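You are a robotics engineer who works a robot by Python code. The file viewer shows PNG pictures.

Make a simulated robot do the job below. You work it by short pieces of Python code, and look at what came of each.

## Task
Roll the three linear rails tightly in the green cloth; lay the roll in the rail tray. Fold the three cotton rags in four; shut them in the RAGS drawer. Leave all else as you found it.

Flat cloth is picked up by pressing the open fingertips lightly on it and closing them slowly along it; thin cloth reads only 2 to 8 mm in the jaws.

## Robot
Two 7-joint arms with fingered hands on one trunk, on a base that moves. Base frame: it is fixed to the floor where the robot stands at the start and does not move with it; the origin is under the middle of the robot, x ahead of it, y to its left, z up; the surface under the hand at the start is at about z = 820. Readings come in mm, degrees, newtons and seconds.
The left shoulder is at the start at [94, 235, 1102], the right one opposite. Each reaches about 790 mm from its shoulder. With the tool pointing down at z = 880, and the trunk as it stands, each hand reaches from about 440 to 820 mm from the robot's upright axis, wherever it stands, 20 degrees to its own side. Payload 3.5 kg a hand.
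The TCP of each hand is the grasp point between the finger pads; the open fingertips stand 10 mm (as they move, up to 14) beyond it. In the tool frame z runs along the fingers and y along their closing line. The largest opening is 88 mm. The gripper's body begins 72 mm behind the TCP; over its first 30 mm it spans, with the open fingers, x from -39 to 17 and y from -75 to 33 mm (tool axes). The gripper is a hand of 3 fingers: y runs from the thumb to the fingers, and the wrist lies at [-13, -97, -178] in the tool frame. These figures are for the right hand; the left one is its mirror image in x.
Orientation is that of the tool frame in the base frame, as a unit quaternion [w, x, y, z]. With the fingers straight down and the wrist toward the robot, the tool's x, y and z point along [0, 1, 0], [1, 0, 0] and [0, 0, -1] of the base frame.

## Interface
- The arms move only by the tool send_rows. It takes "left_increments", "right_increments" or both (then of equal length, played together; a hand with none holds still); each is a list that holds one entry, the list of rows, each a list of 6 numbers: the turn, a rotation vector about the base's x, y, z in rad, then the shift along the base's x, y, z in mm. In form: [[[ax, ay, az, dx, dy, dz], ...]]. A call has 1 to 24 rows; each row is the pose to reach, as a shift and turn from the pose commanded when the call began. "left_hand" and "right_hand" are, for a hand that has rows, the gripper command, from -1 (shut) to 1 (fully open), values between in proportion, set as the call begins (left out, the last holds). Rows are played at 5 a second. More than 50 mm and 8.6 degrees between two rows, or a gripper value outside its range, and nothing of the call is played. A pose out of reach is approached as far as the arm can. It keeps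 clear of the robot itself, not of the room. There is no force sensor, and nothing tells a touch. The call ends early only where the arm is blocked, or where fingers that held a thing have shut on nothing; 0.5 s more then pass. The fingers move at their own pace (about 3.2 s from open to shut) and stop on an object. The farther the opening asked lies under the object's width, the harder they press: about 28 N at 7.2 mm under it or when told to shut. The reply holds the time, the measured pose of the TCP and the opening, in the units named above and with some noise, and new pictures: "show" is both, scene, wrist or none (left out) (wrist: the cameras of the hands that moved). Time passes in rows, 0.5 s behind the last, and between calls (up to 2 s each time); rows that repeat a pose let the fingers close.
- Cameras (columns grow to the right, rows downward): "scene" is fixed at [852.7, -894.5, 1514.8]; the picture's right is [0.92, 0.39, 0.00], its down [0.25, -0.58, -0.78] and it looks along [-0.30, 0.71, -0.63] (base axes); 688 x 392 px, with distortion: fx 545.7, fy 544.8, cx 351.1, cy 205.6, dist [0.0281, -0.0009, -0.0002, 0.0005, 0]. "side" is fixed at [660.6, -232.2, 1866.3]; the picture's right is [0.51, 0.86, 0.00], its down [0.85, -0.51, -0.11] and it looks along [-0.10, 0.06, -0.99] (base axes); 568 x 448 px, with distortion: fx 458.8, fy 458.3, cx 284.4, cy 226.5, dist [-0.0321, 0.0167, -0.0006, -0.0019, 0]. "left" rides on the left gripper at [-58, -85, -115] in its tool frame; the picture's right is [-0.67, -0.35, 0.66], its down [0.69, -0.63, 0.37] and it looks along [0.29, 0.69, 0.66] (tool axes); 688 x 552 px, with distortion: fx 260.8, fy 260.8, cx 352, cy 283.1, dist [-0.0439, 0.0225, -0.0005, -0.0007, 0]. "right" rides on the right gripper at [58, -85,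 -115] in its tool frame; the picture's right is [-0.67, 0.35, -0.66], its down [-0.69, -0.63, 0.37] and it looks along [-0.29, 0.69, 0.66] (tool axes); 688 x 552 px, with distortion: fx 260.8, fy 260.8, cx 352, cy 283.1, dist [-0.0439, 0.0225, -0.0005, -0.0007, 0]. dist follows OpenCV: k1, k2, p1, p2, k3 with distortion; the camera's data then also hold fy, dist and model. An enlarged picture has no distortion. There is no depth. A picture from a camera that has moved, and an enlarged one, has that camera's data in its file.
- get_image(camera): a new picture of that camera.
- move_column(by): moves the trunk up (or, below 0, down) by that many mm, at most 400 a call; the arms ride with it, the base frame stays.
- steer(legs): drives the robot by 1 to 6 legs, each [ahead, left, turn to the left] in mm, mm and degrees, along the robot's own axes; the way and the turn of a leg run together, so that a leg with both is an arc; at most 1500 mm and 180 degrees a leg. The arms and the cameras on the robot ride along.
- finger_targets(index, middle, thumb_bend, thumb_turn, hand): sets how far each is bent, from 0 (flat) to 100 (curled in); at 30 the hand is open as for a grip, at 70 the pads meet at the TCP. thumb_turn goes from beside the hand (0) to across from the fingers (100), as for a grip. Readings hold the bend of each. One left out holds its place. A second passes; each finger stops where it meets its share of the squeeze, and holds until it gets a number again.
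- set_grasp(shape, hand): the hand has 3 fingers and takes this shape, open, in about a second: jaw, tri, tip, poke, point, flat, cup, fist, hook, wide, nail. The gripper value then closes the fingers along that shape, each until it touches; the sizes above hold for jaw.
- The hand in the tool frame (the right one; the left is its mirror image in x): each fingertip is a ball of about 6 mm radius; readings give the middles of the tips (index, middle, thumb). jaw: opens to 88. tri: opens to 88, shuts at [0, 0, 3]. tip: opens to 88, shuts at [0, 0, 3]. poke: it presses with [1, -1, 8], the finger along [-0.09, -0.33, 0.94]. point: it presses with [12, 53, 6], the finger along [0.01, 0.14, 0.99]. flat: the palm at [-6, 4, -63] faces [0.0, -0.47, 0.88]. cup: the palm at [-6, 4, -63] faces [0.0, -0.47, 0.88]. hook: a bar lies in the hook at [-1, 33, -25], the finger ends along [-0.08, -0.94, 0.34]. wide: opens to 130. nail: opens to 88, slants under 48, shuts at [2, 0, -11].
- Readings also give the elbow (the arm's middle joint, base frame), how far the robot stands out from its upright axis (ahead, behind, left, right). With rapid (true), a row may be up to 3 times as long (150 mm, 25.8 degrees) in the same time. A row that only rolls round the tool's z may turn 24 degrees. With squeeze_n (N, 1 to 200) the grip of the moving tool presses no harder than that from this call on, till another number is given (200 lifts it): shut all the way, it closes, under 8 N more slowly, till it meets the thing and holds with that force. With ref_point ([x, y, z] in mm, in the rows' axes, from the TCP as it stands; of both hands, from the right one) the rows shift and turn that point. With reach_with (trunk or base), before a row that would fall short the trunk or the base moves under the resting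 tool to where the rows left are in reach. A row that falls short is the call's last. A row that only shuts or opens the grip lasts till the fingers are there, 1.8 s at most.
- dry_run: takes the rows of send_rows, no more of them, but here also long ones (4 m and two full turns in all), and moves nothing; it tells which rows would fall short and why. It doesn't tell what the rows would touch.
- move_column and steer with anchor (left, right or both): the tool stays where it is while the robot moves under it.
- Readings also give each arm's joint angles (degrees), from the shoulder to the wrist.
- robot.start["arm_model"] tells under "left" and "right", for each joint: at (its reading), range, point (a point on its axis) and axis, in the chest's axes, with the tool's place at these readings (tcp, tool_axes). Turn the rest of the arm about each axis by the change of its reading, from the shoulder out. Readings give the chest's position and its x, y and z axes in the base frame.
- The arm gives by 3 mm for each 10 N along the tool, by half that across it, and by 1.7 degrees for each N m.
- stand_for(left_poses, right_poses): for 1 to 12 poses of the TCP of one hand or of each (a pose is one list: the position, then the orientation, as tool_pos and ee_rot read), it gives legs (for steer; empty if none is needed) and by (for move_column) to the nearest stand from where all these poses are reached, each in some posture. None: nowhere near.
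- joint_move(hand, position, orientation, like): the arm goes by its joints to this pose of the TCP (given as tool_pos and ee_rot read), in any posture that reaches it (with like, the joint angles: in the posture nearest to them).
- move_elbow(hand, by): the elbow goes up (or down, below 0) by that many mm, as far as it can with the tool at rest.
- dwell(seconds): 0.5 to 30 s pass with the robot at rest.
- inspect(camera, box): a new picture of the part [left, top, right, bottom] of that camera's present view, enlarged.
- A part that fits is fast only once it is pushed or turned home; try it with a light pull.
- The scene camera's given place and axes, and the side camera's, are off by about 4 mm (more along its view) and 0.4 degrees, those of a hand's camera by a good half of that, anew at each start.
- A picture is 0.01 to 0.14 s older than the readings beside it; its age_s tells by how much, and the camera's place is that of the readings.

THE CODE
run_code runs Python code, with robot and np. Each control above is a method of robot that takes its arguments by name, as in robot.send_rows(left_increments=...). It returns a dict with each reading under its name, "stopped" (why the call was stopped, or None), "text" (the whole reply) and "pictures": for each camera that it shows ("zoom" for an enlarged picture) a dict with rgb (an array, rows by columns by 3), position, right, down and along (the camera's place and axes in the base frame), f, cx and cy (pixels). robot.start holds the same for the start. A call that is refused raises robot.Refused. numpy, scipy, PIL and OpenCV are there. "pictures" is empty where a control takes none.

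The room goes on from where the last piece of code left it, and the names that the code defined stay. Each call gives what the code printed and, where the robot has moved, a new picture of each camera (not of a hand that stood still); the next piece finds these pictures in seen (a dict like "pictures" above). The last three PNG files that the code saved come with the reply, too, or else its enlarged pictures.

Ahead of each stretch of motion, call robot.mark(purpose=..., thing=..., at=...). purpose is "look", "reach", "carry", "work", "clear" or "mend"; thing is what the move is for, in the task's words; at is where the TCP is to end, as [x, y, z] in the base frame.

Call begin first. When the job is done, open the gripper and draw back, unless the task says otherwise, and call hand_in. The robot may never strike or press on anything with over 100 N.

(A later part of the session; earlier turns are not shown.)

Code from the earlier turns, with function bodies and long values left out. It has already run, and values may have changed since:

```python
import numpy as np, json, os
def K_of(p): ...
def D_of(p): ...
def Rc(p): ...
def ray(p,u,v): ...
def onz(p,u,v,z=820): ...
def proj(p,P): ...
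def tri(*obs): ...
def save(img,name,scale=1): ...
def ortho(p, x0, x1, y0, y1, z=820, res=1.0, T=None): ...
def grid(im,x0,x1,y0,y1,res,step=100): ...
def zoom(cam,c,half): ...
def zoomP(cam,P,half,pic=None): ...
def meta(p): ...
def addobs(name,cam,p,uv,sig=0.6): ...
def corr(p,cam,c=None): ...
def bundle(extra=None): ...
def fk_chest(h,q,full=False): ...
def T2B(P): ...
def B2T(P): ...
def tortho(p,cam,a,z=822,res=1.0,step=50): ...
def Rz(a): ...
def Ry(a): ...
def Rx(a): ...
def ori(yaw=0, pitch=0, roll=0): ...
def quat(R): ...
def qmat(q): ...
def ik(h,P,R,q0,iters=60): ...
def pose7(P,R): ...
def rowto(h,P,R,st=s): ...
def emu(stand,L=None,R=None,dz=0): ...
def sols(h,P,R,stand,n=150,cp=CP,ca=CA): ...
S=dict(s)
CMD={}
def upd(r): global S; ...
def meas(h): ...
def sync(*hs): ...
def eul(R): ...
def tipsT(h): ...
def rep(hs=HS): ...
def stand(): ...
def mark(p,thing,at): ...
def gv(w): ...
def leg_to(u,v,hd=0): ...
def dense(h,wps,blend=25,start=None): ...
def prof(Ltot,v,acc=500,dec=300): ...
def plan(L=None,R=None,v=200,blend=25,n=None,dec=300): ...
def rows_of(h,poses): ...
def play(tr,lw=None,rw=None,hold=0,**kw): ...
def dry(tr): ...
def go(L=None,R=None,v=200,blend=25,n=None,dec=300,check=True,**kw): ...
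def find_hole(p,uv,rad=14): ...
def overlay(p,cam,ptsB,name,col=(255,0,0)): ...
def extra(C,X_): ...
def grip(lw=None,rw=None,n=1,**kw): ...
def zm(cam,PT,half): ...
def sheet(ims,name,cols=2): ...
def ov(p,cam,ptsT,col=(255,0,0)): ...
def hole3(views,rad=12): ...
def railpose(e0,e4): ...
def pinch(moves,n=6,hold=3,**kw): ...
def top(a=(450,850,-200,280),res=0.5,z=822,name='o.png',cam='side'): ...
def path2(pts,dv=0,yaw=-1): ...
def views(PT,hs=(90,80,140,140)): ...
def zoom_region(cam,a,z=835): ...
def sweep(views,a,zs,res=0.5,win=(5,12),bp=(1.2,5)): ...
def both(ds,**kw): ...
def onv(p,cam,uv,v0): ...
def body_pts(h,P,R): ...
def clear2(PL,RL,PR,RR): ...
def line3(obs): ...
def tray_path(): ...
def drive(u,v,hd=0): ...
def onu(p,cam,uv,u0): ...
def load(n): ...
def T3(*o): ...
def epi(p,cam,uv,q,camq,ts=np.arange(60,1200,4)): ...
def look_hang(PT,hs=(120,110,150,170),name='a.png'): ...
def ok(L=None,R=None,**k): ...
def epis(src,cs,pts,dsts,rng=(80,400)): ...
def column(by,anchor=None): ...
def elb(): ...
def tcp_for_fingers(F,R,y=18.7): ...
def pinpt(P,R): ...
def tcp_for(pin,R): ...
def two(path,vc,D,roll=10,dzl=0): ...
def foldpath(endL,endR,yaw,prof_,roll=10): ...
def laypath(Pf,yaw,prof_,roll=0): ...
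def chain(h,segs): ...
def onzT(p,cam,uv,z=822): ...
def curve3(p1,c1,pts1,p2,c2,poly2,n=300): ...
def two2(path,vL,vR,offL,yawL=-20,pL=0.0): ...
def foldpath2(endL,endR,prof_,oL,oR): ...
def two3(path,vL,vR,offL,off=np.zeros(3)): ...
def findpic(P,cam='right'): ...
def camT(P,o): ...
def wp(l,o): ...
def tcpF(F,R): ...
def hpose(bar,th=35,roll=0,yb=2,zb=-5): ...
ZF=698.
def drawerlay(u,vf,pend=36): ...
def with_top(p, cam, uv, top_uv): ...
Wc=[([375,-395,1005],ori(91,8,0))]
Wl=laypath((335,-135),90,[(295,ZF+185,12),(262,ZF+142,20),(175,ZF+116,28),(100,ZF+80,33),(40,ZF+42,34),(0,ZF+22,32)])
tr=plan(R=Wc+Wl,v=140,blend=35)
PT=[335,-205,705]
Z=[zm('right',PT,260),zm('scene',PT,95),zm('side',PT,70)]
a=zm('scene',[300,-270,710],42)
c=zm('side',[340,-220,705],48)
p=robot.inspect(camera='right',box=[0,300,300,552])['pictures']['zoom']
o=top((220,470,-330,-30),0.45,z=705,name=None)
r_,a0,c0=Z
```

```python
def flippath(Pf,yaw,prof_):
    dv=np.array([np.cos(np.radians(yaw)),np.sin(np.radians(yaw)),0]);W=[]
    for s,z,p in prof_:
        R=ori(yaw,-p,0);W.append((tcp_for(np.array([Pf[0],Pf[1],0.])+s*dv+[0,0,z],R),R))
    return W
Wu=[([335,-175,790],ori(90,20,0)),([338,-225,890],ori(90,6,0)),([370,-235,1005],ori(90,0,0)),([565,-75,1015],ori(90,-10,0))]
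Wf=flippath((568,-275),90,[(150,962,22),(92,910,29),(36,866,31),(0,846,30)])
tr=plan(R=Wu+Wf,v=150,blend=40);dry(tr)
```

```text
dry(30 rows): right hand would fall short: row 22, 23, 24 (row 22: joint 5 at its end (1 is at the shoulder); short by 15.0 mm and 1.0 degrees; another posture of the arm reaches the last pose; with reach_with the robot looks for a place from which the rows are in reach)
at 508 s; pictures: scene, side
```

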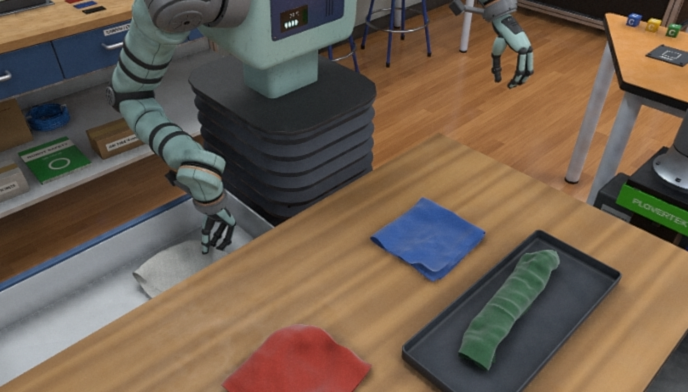

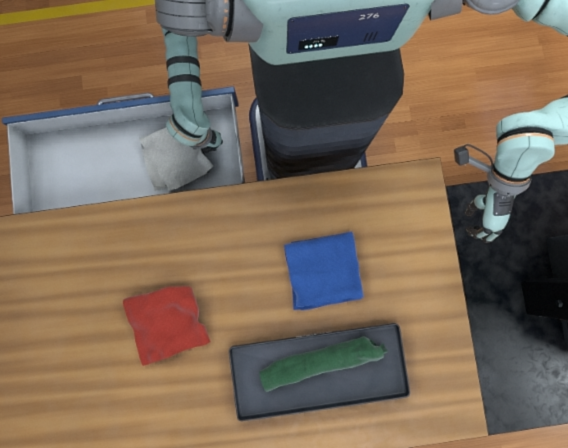

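```python
Wu=[([335,-175,790],ori(90,20,0)),([338,-225,890],ori(90,6,0)),([375,-235,1008],ori(80,0,0)),([560,-150,1020],ori(35,0,0)),([720,-55,1018],ori(-10,-6,0))]
Wf=flippath((535,-35),-5,[(150,962,22),(92,910,29),(36,866,31),(0,846,30)])
print(ok(R=Wu+Wf))
tr=plan(R=Wu,v=170,blend=50)
if dry(tr):
    mark('mend','grey cotton rag',Wu[-1][0])
    play(tr,hold=2);elb()
print(S['right_fingertips'])
PT=[715,-55,935]
Z=[zm('right',PT,230),zm('scene',PT,115),zm('side',PT,70),zm('left',PT,90)];sheet(Z,'a.png')
```

```text
True
dry(26 rows): every row is in reach
right joints allow a turn about the tool's z of: [30.0, -60.0]
right joints allow a turn about the tool's z of: [40.0, -160.0]
R t=514.5 [ 719.7  -54.7 1017.7] ypr [-10.   -5.9   0.1] dev [-0.3  0.3 -0.3] w 0.0 bend [70.0, 68.0, 70.0, 100.0] q [  49   64  -38  123   73 -105  102]
elbows [[428.0, 690.0, 1208.0], [445.0, -283.0, 1131.0]]
[[4.9, 2.0, 2.7], [-10.2, 6.0, 5.5], [-3.3, -9.5, 3.8]]
at 515 s; pictures: scene, right, side, a.png
```

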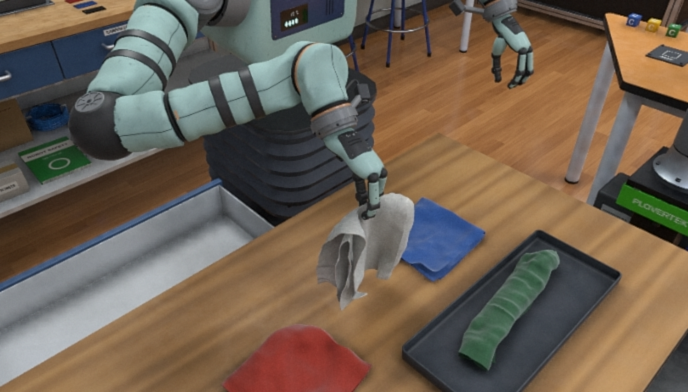

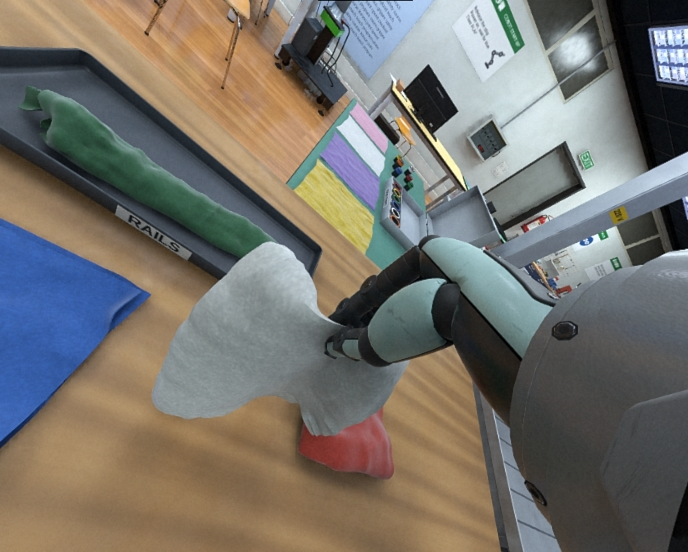

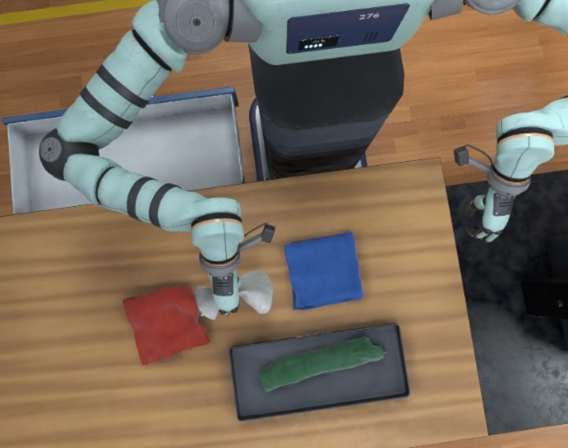

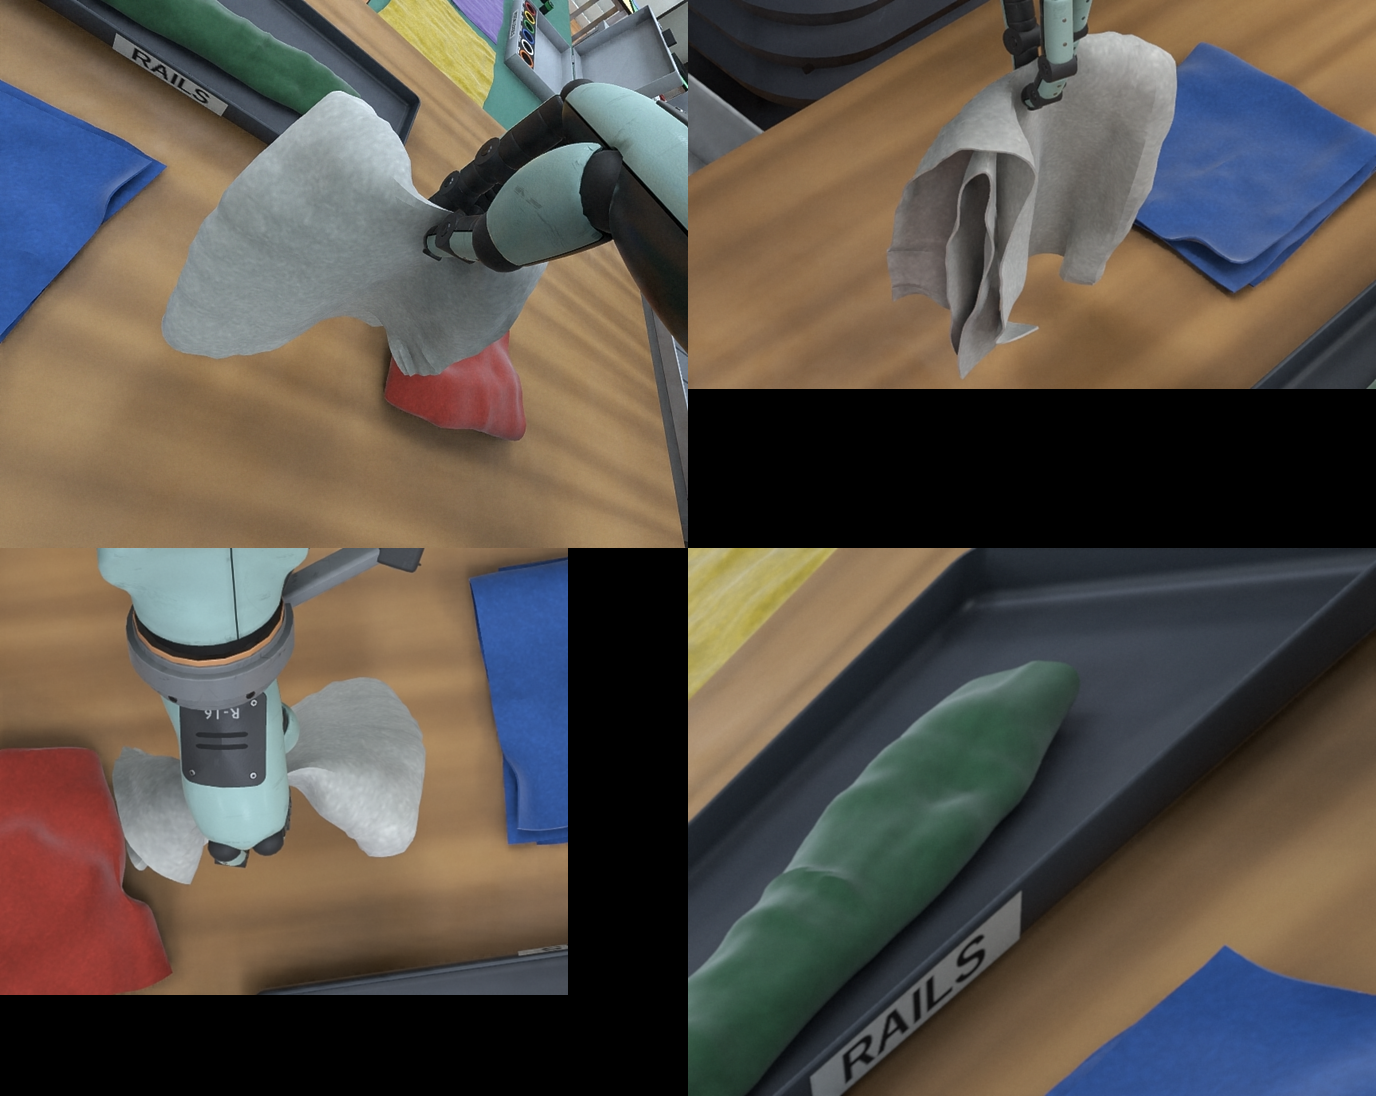

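```python
Wf=flippath((530,-45),-5,[(178,1000,12),(140,958,22),(88,908,29),(34,866,31),(0,846,30)])
mark('mend','grey cotton rag',Wf[-1][0])
go(R=Wf,v=120,blend=25,hold=1);elb()
PT=[600,-50,830]
Z=[zm('right',PT,230),zm('scene',PT,95),zm('side',PT,60),top((470,760,-200,100),0.5,name=None)];sheet(Z,'a.png')
```

```text
dry(14 rows): every row is in reach
right joints allow a turn about the tool's z of: [90.0, -130.0]
R t=518.5 [530.8 -44.9 850.2] ypr [ -5.  -29.8   0.1] dev [-0.7  0.2 -0.1] w 0.0 bend [70.0, 67.0, 70.0, 100.0] q [ -2  61 -58 139 -22 -86 118]
elbows [[429.0, 690.0, 1207.0], [249.0, -299.0, 1030.0]]
at 518 s; pictures: scene, right, side, a.png
```

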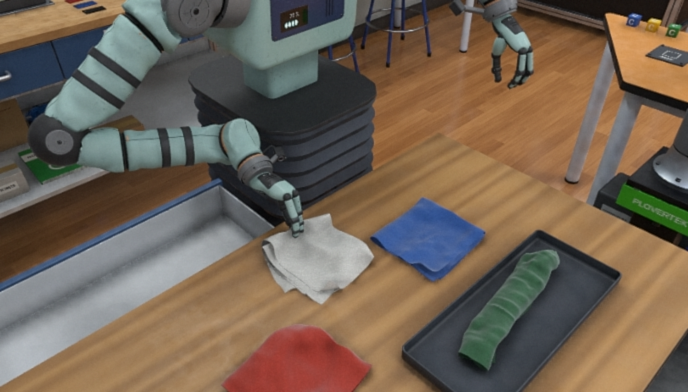

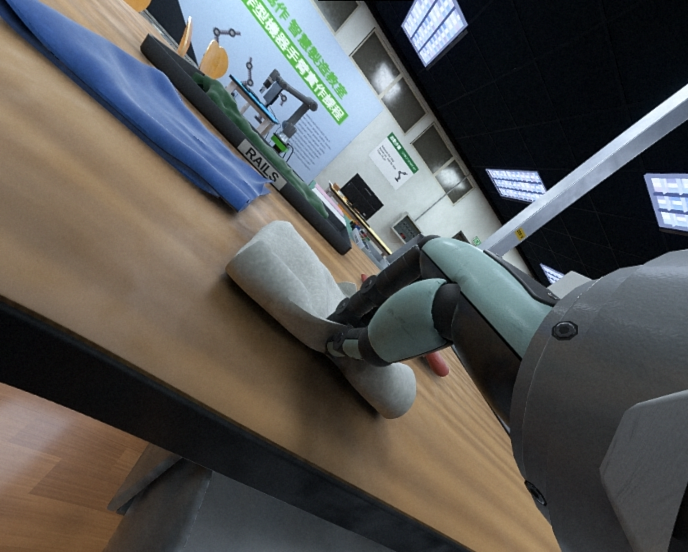

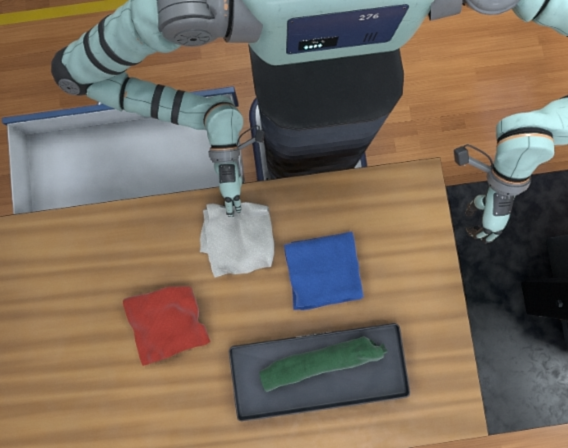

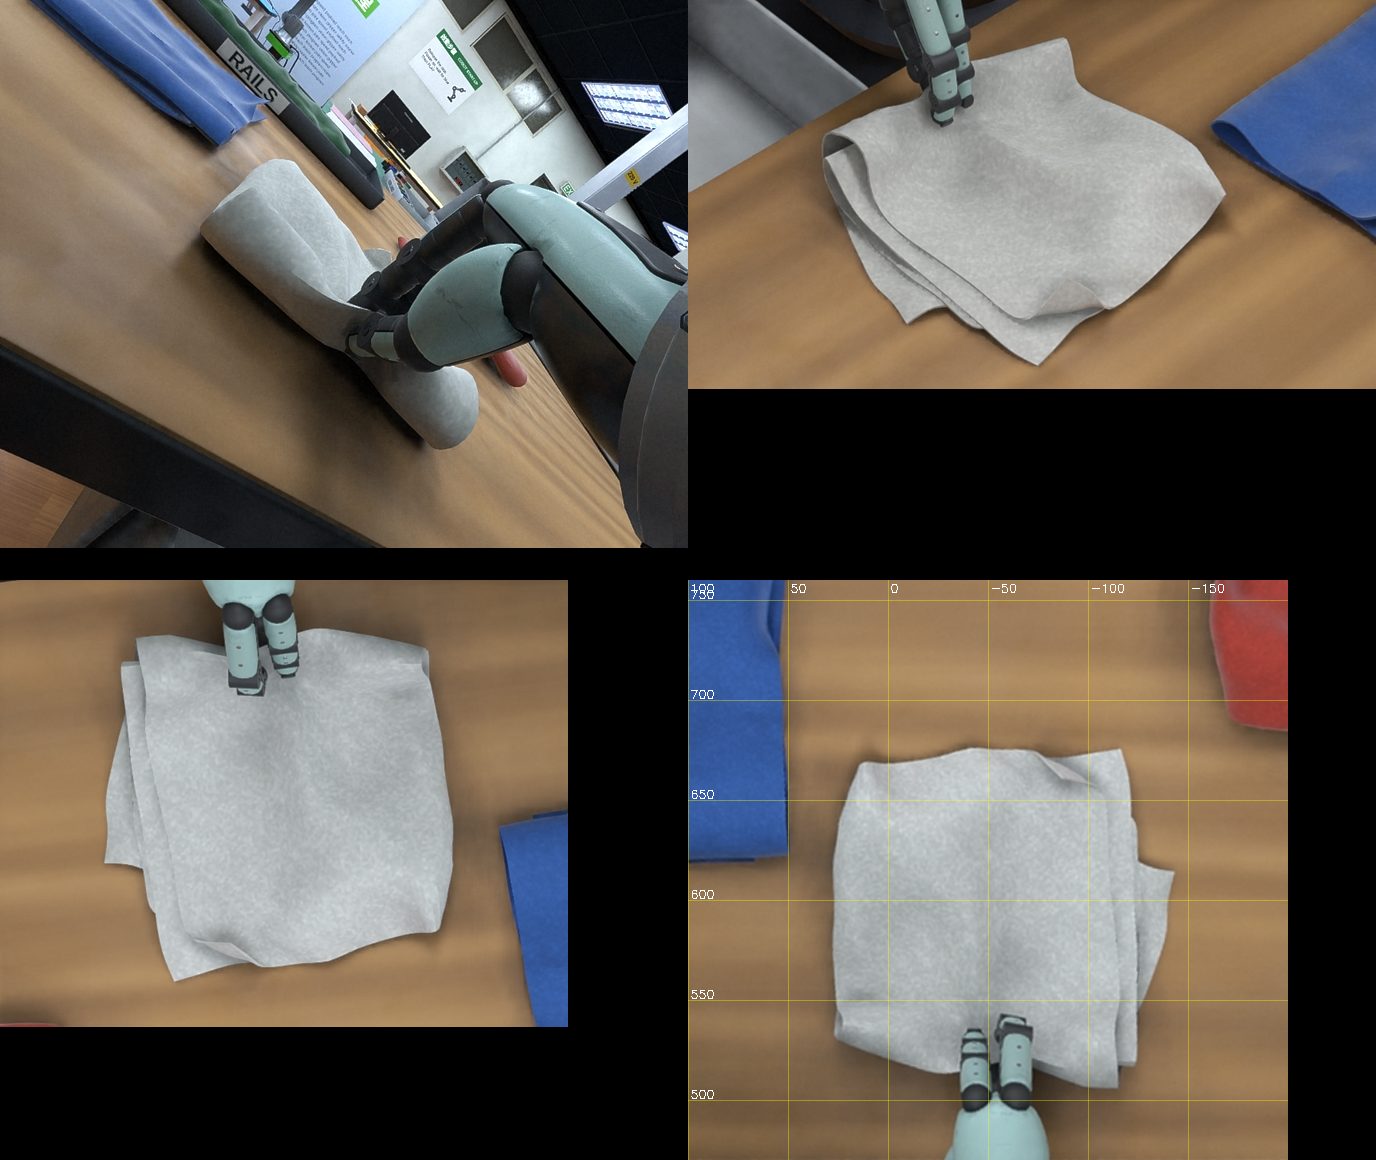

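```python
P,R=CMD['right']
mark('clear','grey cotton rag',P+[-30,0,60])
grip(rw=24,n=3)
Rp=ori(91,2,0)
W1=[(P+[-26,0,6],R),(P+[-28,4,60],ori(0,-22,0))]
W2=[([600,110,925],ori(50,-8,0)),([692,205,885],Rp),([692,205,852],Rp)]
t1=chain('right',[(W1,dict(v=90,blend=12,dec=3000))])
print(ok(R=W1+W2),min(clear2(*CMD['left'],*w) for w in W2))
play({'right':t1})
rlow=robot.get_image(camera='right')['pictures']['right']
mark('reach','blue cotton rag',[692,205,831])
go(R=W2,v=200,blend=40,rw=30);elb()
print(tipsT('right').round(1))
im=top((470,860,-350,250),0.7)
Z=[zm('right',[692,200,825],200),zm('scene',[692,170,830],80),zm('left',[692,190,830],90),rlow];sheet(Z,'a.png')
```

```text
right joints allow a turn about the tool's z of: [90.0, -130.0]
R t=519.8 [530.8 -44.9 850.3] ypr [ -5.  -29.8   0.1] dev [-0.7  0.2 -0. ] w 24.8 bend [59.0, 59.0, 60.0, 100.0] q [ -2  61 -58 139 -22 -86 118]
False 180.19211403000773
right hand out of reach, approached as far as the arm can: row 3 (row 3: joint 4 at its end (1 is at the shoulder); short by 7.0 mm and 1.0 degrees)
right joints allow a turn about the tool's z of: [50.0, -310.0]
R t=521.2 [505.9 -44.6 868. ] ypr [ -4. -28.  -0.] dev [  2.4  -3.5 -42.3] w 25.2 bend [59.0, 59.0, 59.0, 100.0] q [-32  36 -26 144 -24 -56  74]
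dry(17 rows): every row is in reach
STOPPED: stopped in row 17 (right hand): the arm was blocked; the commanded pose is now the measured one
right joints allow a turn about the tool's z of: [130.0, -80.0]
stopped in row 17 (right hand): the arm was blocked; the commanded pose is now the measured one
R t=525.9 [696.3 203.6 834.5] ypr [87.4 -2.3 -1.8] dev [  4.3  -1.4 -17.5] w 27.3 bend [55.0, 56.0, 59.0, 100.0] q [ 56  28 -59  80  97 -62 -24]
elbows [[429.0, 691.0, 1207.0], [517.0, -123.0, 1042.0]]
[[692.4 225.9 831.1]
 [706.3 225.3 833.4]
 [694.8 180.2 829.6]]
at 526 s; pictures: scene, right, side, o.png, a.png
```

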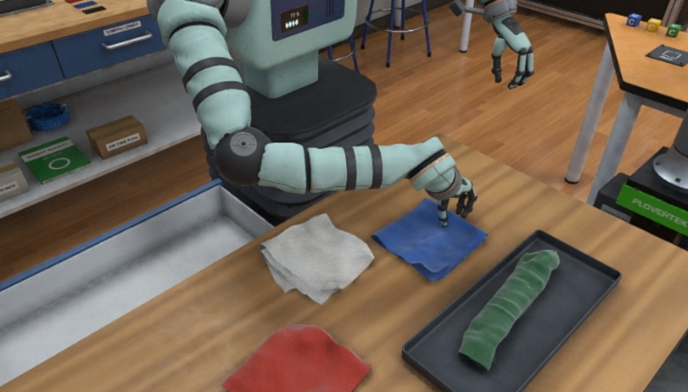

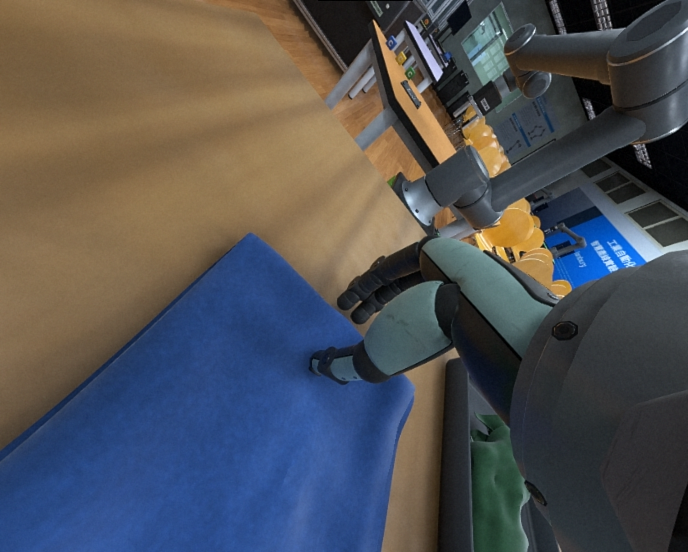

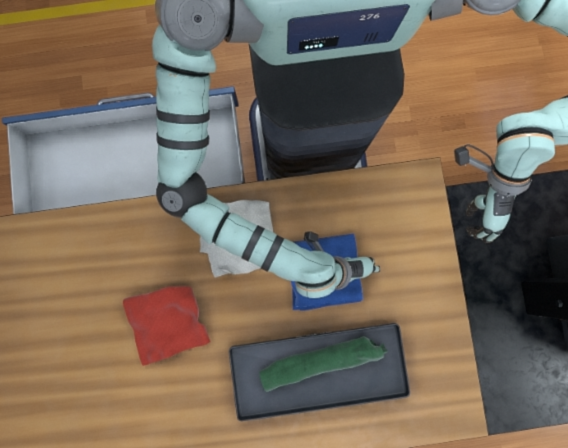

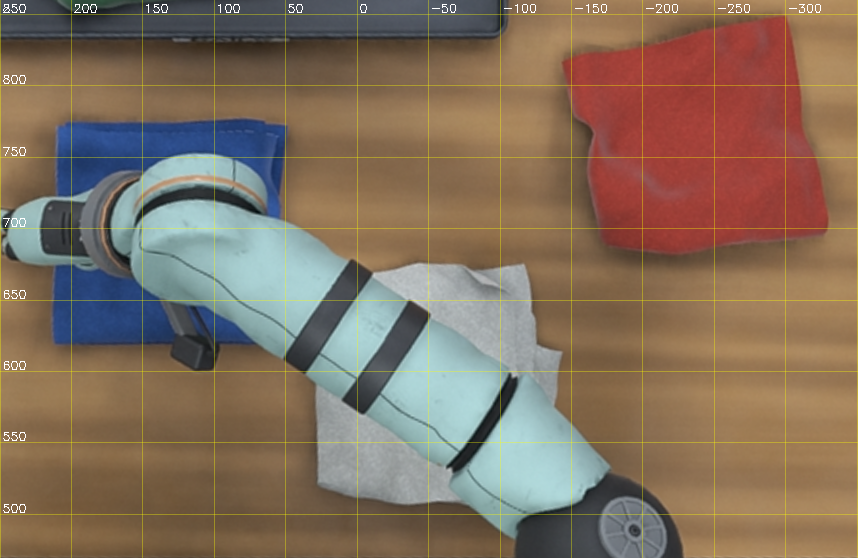

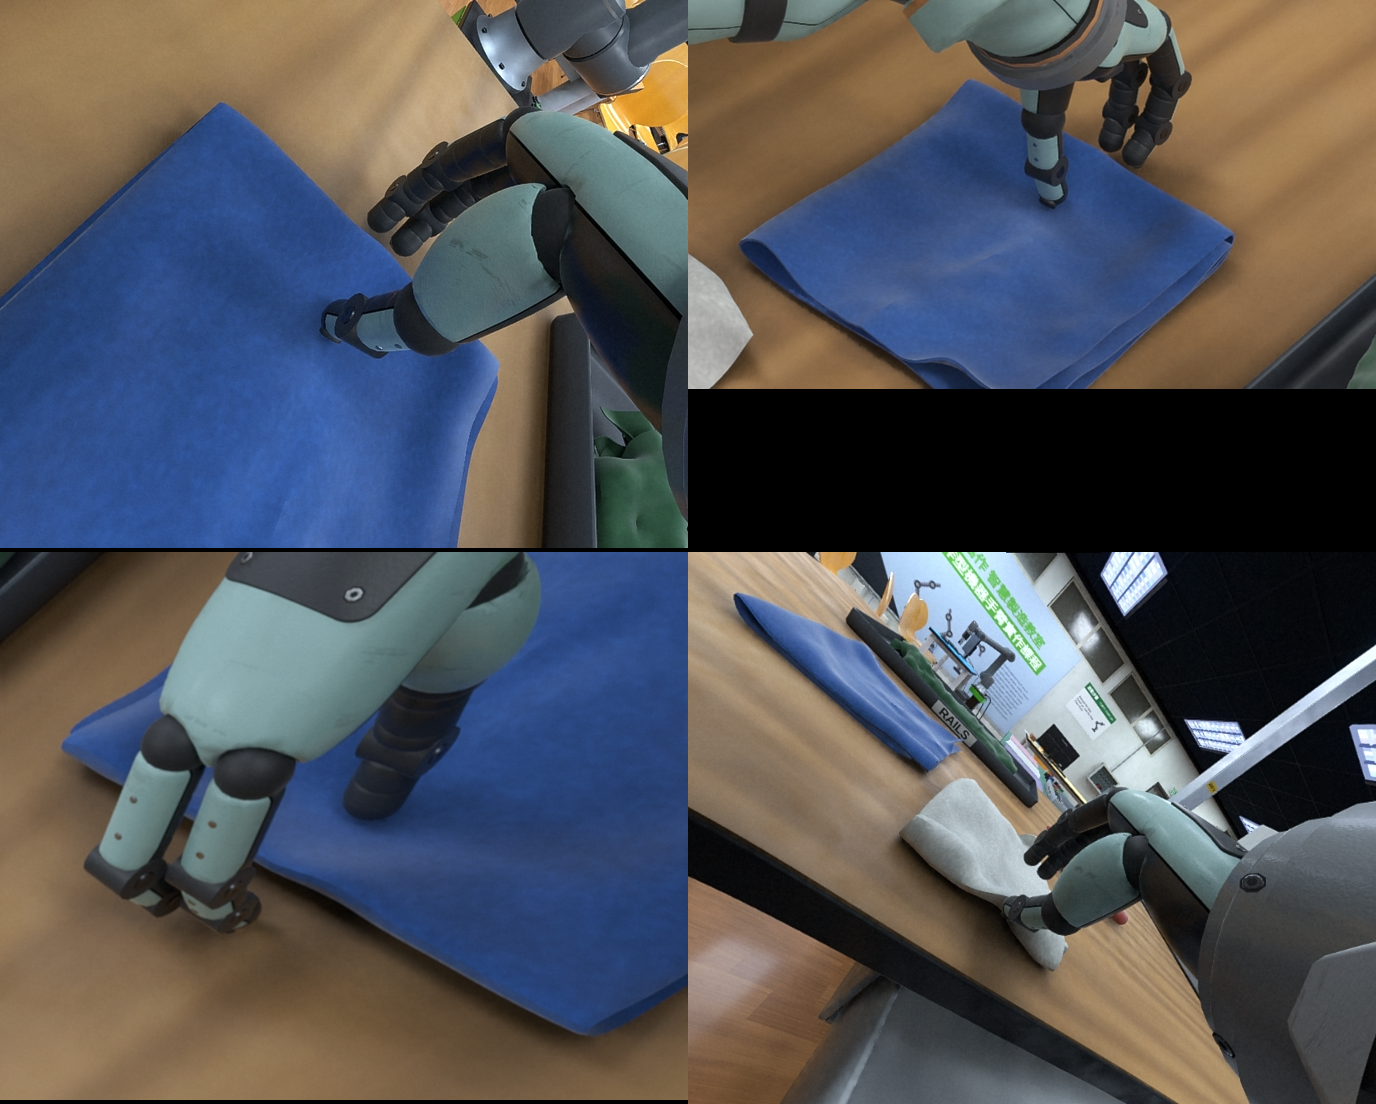

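```python
_play0=play
def play(tr,lw=None,rw=None,hold=0,**kw):
    r=_play0(tr,lw=lw,rw=rw,hold=hold,**kw)
    t=r['text']
    if r.get('stopped') or 'out of reach' in t:
        sync(*tr.keys());raise RuntimeError('fell short or stopped; CMD synced')
    return r
sync('right')
mark('reach','blue cotton rag',[694,203,830.6])
Rp=ori(90,2,0)
go(R=[([694,203,830.8],Rp)],v=30,n=3,check=False)
print(tipsT('right').round(1))
mark('carry','blue cotton rag',[335,-420,720])
pinch({'right':[0,-11,0]},n=6,hold=2)
print(S['right_fingertips'],tipsT('right').round(1))
Z=[zm('right',[692,200,825],200),zm('scene',[692,150,830],85),zm('left',[692,190,830],90)];sheet(Z,'a.png')
```

```text
right joints allow a turn about the tool's z of: [140.0, -60.0]
R t=527.5 [693.7 202.2 831.7] ypr [89.7  1.7 -0.3] dev [-0.3 -0.8  0.9] w 32.2 bend [55.0, 56.0, 54.0, 100.0] q [ 58  27 -61  78  99 -67 -22]
[[688.8 224.1 826.9]
 [702.8 224.2 828.8]
 [695.  178.6 830.2]]
right joints allow a turn about the tool's z of: [140.0, -70.0]
R t=529.6 [693.4 192.3 833. ] ypr [89.7  1.6 -0.2] dev [-0.6  0.3  2.2] w 0.0 bend [70.0, 71.0, 68.0, 100.0] q [ 58  28 -60  79 100 -67 -23]
[[5.6, 0.7, 2.7], [-9.3, 2.3, 3.8], [-0.6, -10.0, 2.7]] [[687.8 193.  830.3]
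 [702.7 194.5 829.2]
 [693.9 182.2 830.6]]
at 530 s; pictures: scene, right, side, a.png
```

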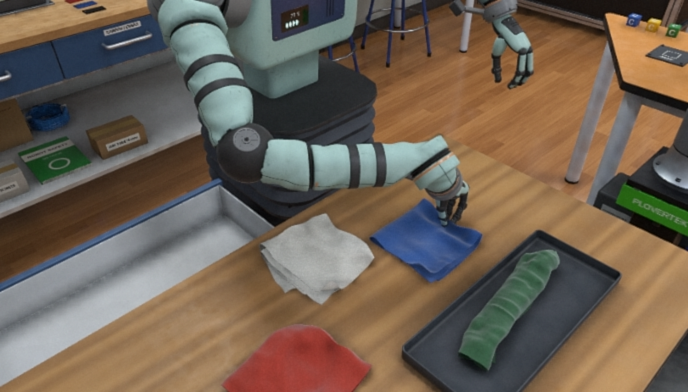

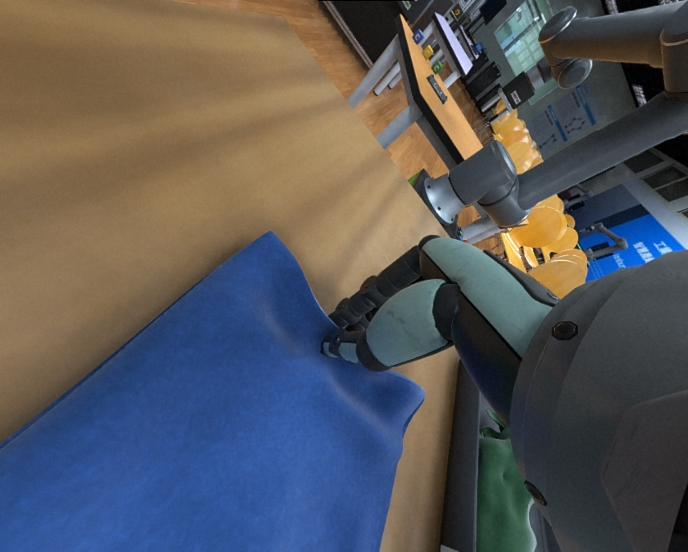

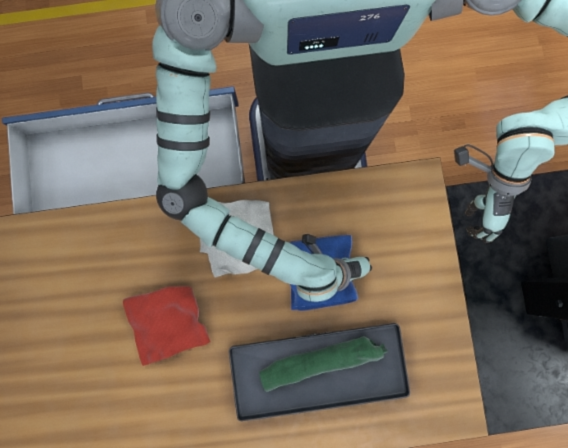

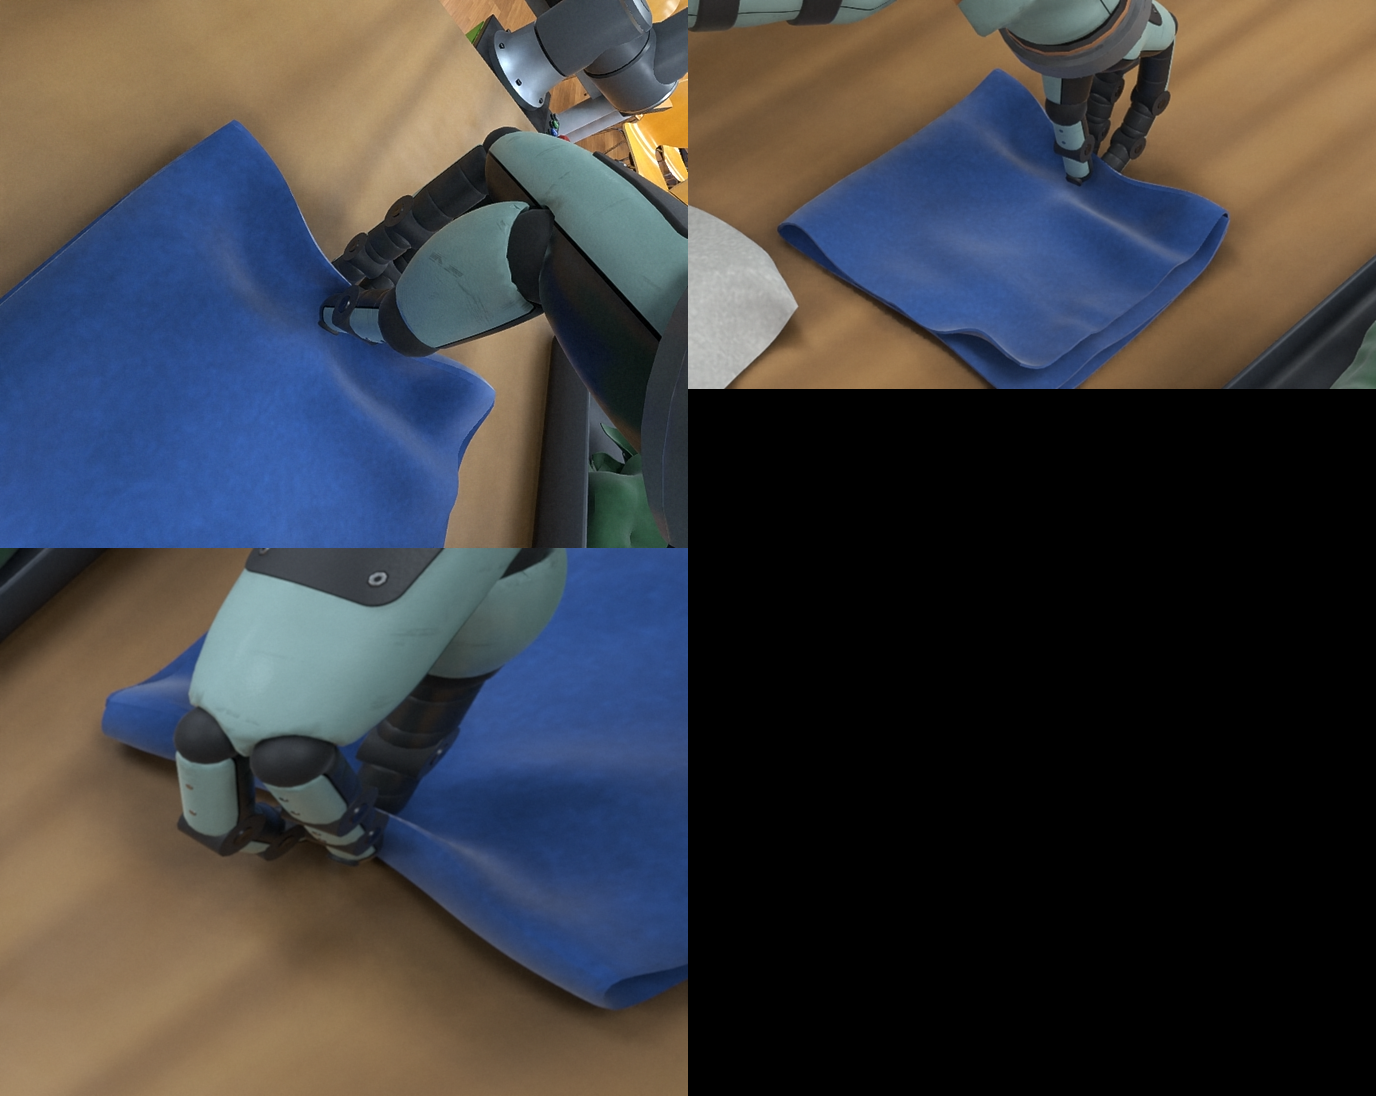

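```python
P=CMD['right'][0]
go(R=[(P+[0,-10,50],ori(90,0,0)),([680,110,985],ori(90,-4,0)),([600,-120,1018],ori(90,0,0)),([545,-290,1018],ori(90,4,0))],v=170,blend=50,hold=1);elb()
print(S['right_fingertips'])
PT=[545,-292,935]
Z=[zm('right',PT,230),zm('scene',PT,110),zm('side',PT,70)];sheet(Z,'a.png')
```

```text
dry(20 rows): every row is in reach
right joints allow a turn about the tool's z of: [180.0, -10.0]
R t=534.9 [ 544.9 -291.7 1017.6] ypr [89.7  3.3  0. ] dev [-0.1 -1.7 -0.4] w 0.0 bend [70.0, 70.0, 68.0, 100.0] q [ -14   98   12   92  163 -101  -63]
elbows [[429.0, 690.0, 1207.0], [271.0, -348.0, 1237.0]]
[[5.2, 1.2, 3.1], [-10.1, 4.1, 4.4], [-0.7, -10.4, 3.2]]
at 535 s; pictures: scene, right, side, a.png
```

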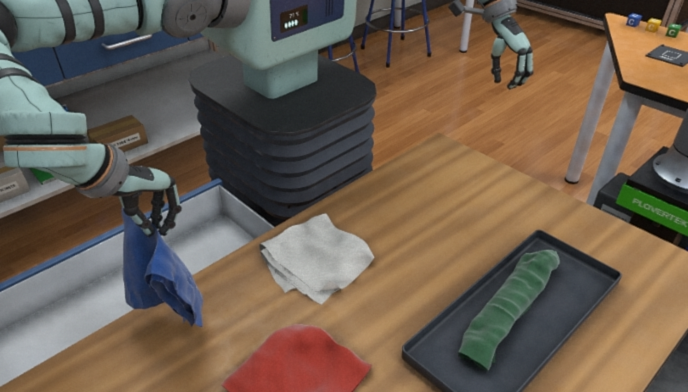

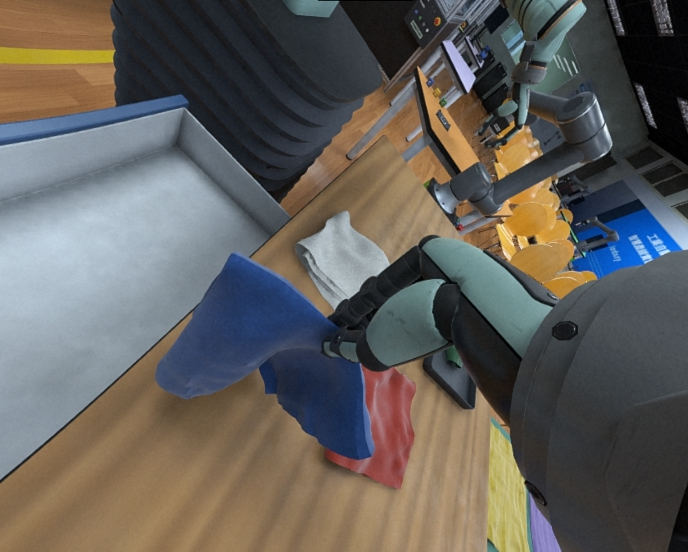

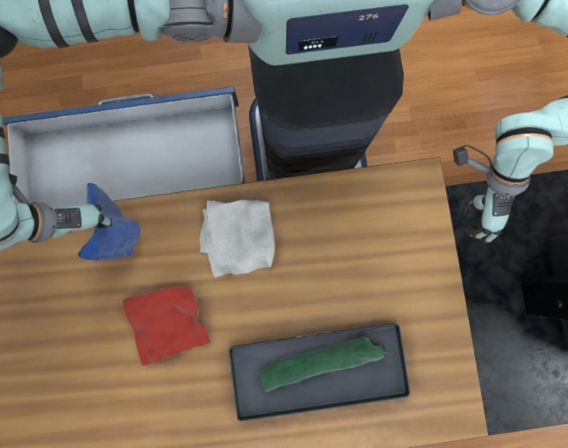

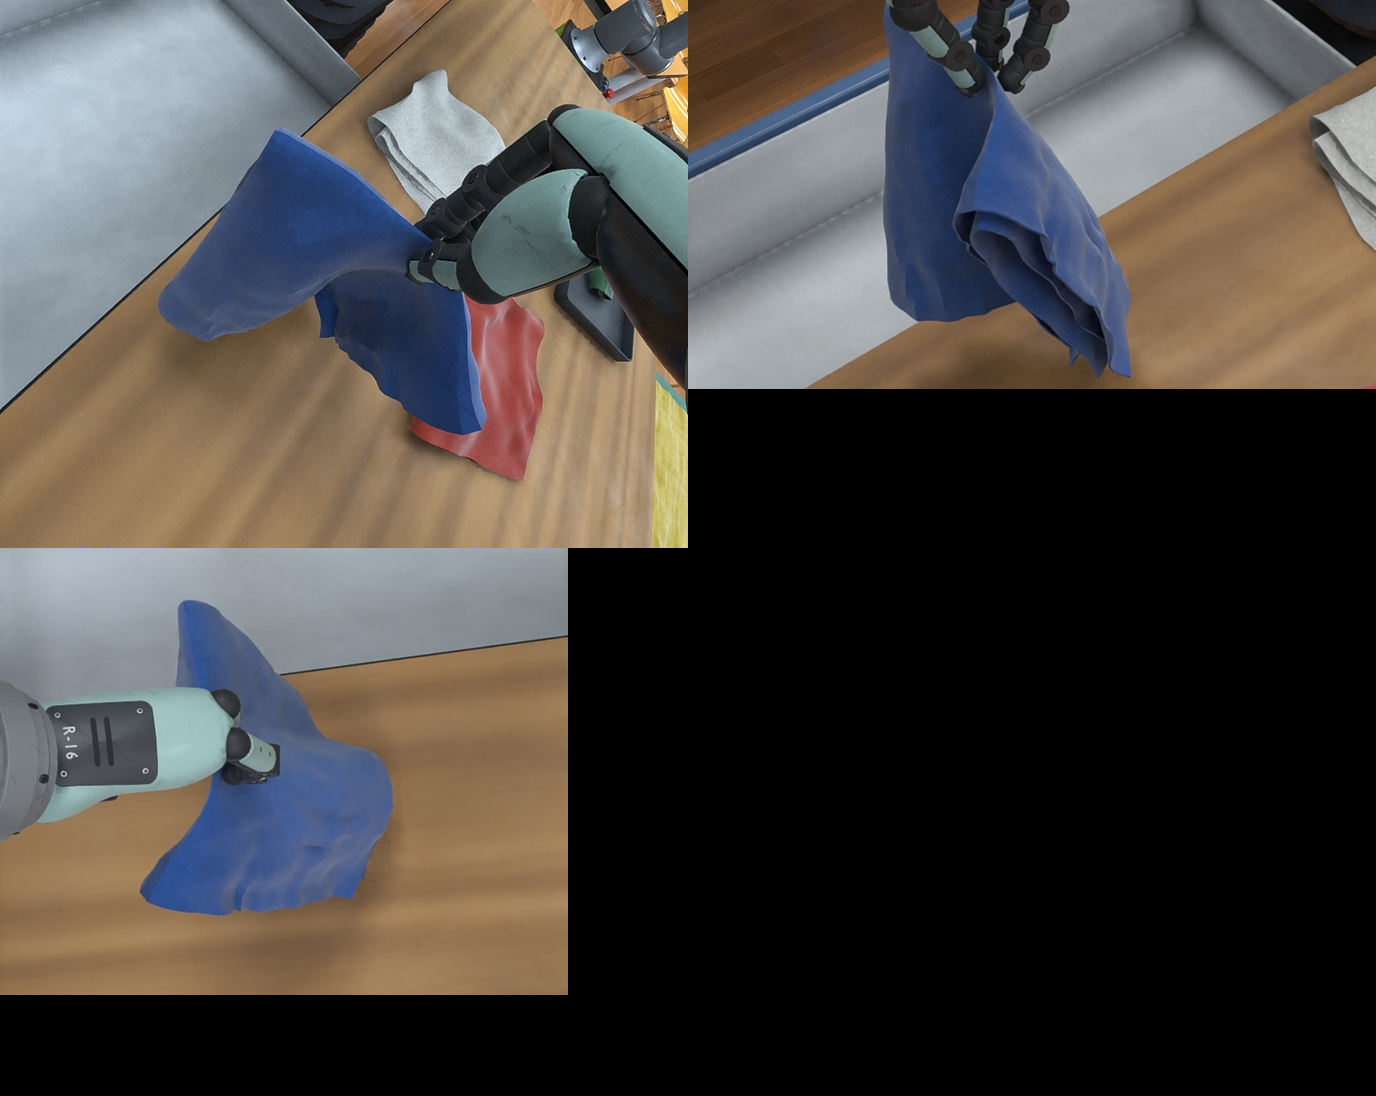

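```python
Z=[zm('right',PT,230),zm('scene',PT,110),zm('side',PT,70)];sheet(Z,'a.png');r_,a,c=Z
Wc=[([385,-395,1005],ori(90,8,0))]
WL=laypath((335,-130),90,[(285,ZF+185,12),(252,ZF+142,20),(170,ZF+116,28),(100,ZF+80,33),(40,ZF+42,34),(0,ZF+21,32)])
print('L',ok(R=Wc+WL))
def P_(u,v,z,p,yaw=90): return wp([u,v,z],(yaw,p,0))
WR4=[P_(345,-400,1010,4),P_(340,-440,975,2),P_(340,-530,890,8),P_(340,-612,825,14),P_(340,-545,815,24),P_(340,-480,775,32),P_(340,-440,722,36)]
print('R4');dry(plan(R=WR4,v=250))
```

```text
L True
R4
dry(18 rows): right hand would fall short: row 5, 6, 7, 11, 12 (row 5: joint 1, 5 at its end (1 is at the shoulder); short by 13.0 mm and 1.0 degrees; another posture of the arm reaches the last pose; with reach_with the robot looks for a place from which the rows are in reach)
at 537 s; pictures: scene, side, a.png
```

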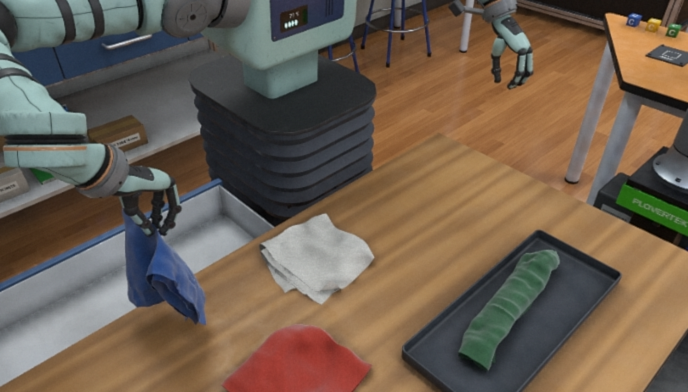

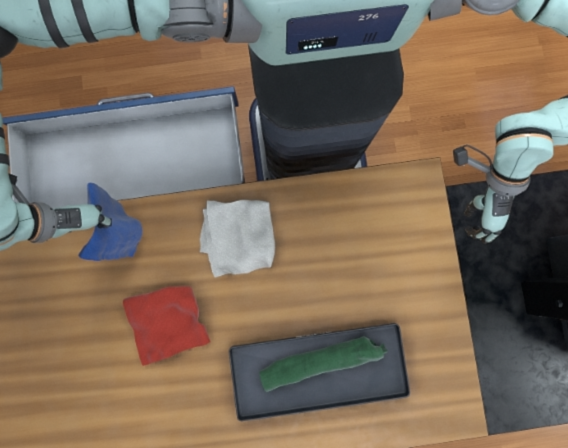

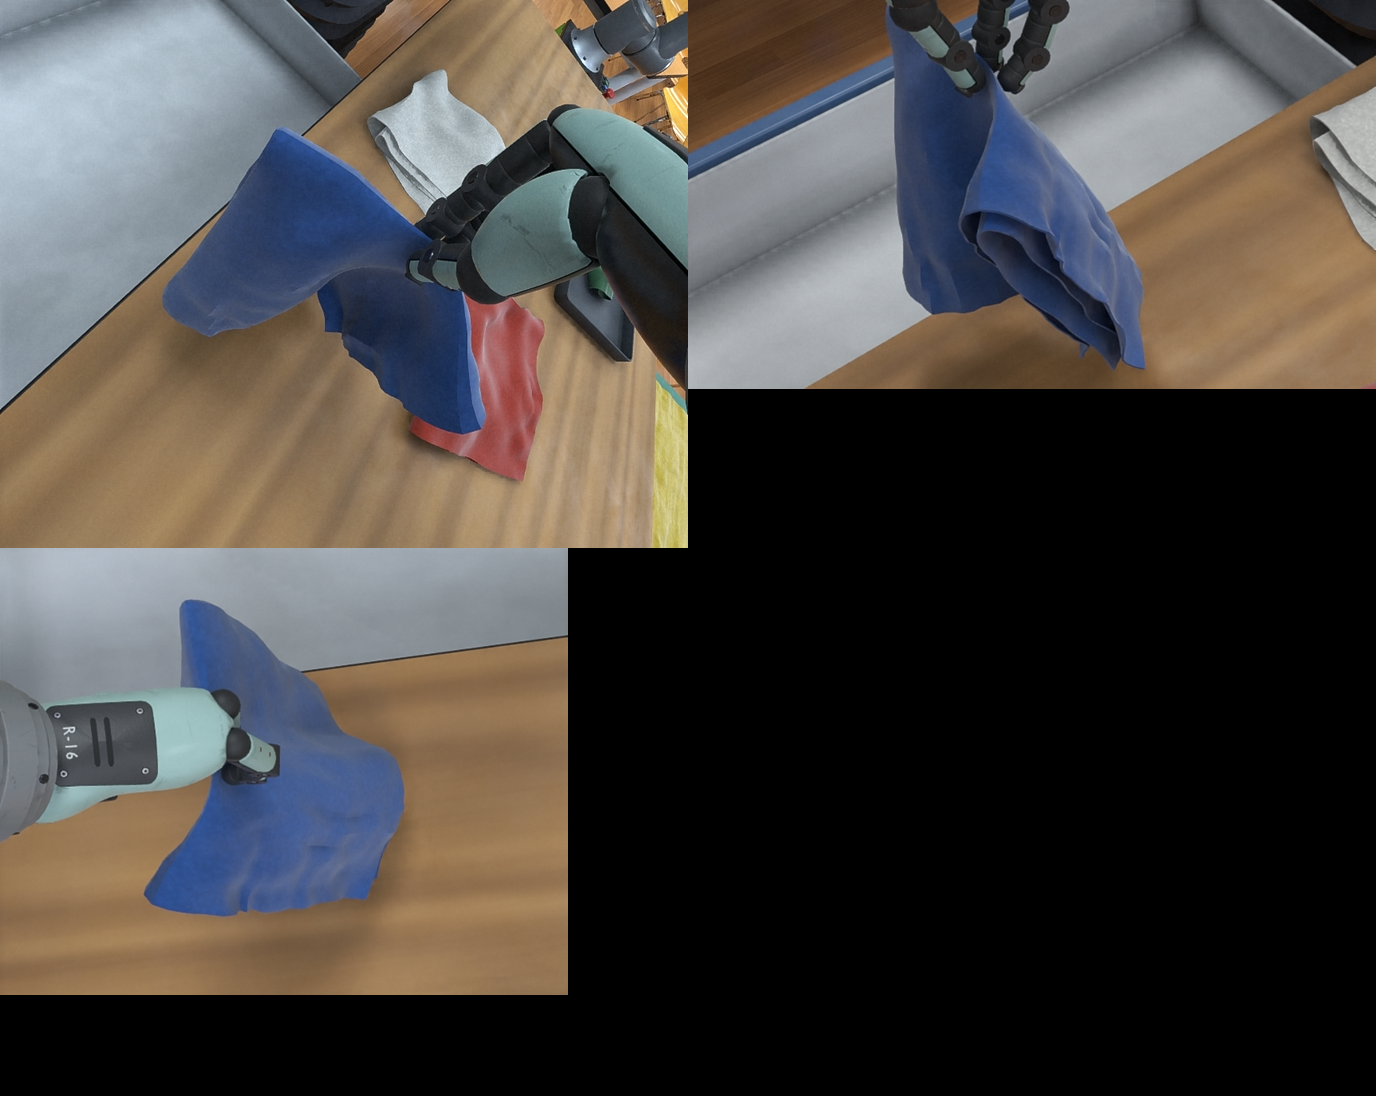

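```python
for p0,yaw in ((18,90),(24,90),(14,80)):
    WR4=[P_(345,-385,1005,p0-4,yaw),P_(340,-425,970,p0,yaw),P_(340,-515,890,p0+2,yaw),P_(340,-598,825,p0+4,yaw),P_(340,-535,815,28,yaw),P_(340,-470,775,33,yaw),P_(340,-428,722,36,yaw)]
    print(p0,yaw);dry(plan(R=WR4,v=250))
r_,a,c=Z
print('near bottom',T3((a,'scene',(238,308)),(r_,'right',(175,318))))
print('far bottom',T3((a,'scene',(455,368)),(c,'side',(367,350))))
```

```text
18 90
dry(18 rows): every row is in reach
24 90
dry(18 rows): every row is in reach
14 80
dry(18 rows): every row is in reach
near bottom (array([ 499.2, -343.7,  857.1]), array([1., 1.]))
far bottom (array([ 606.2, -284.4,  855.5]), array([0.6, 0.6]))
at 537 s; pictures: scene, side
```

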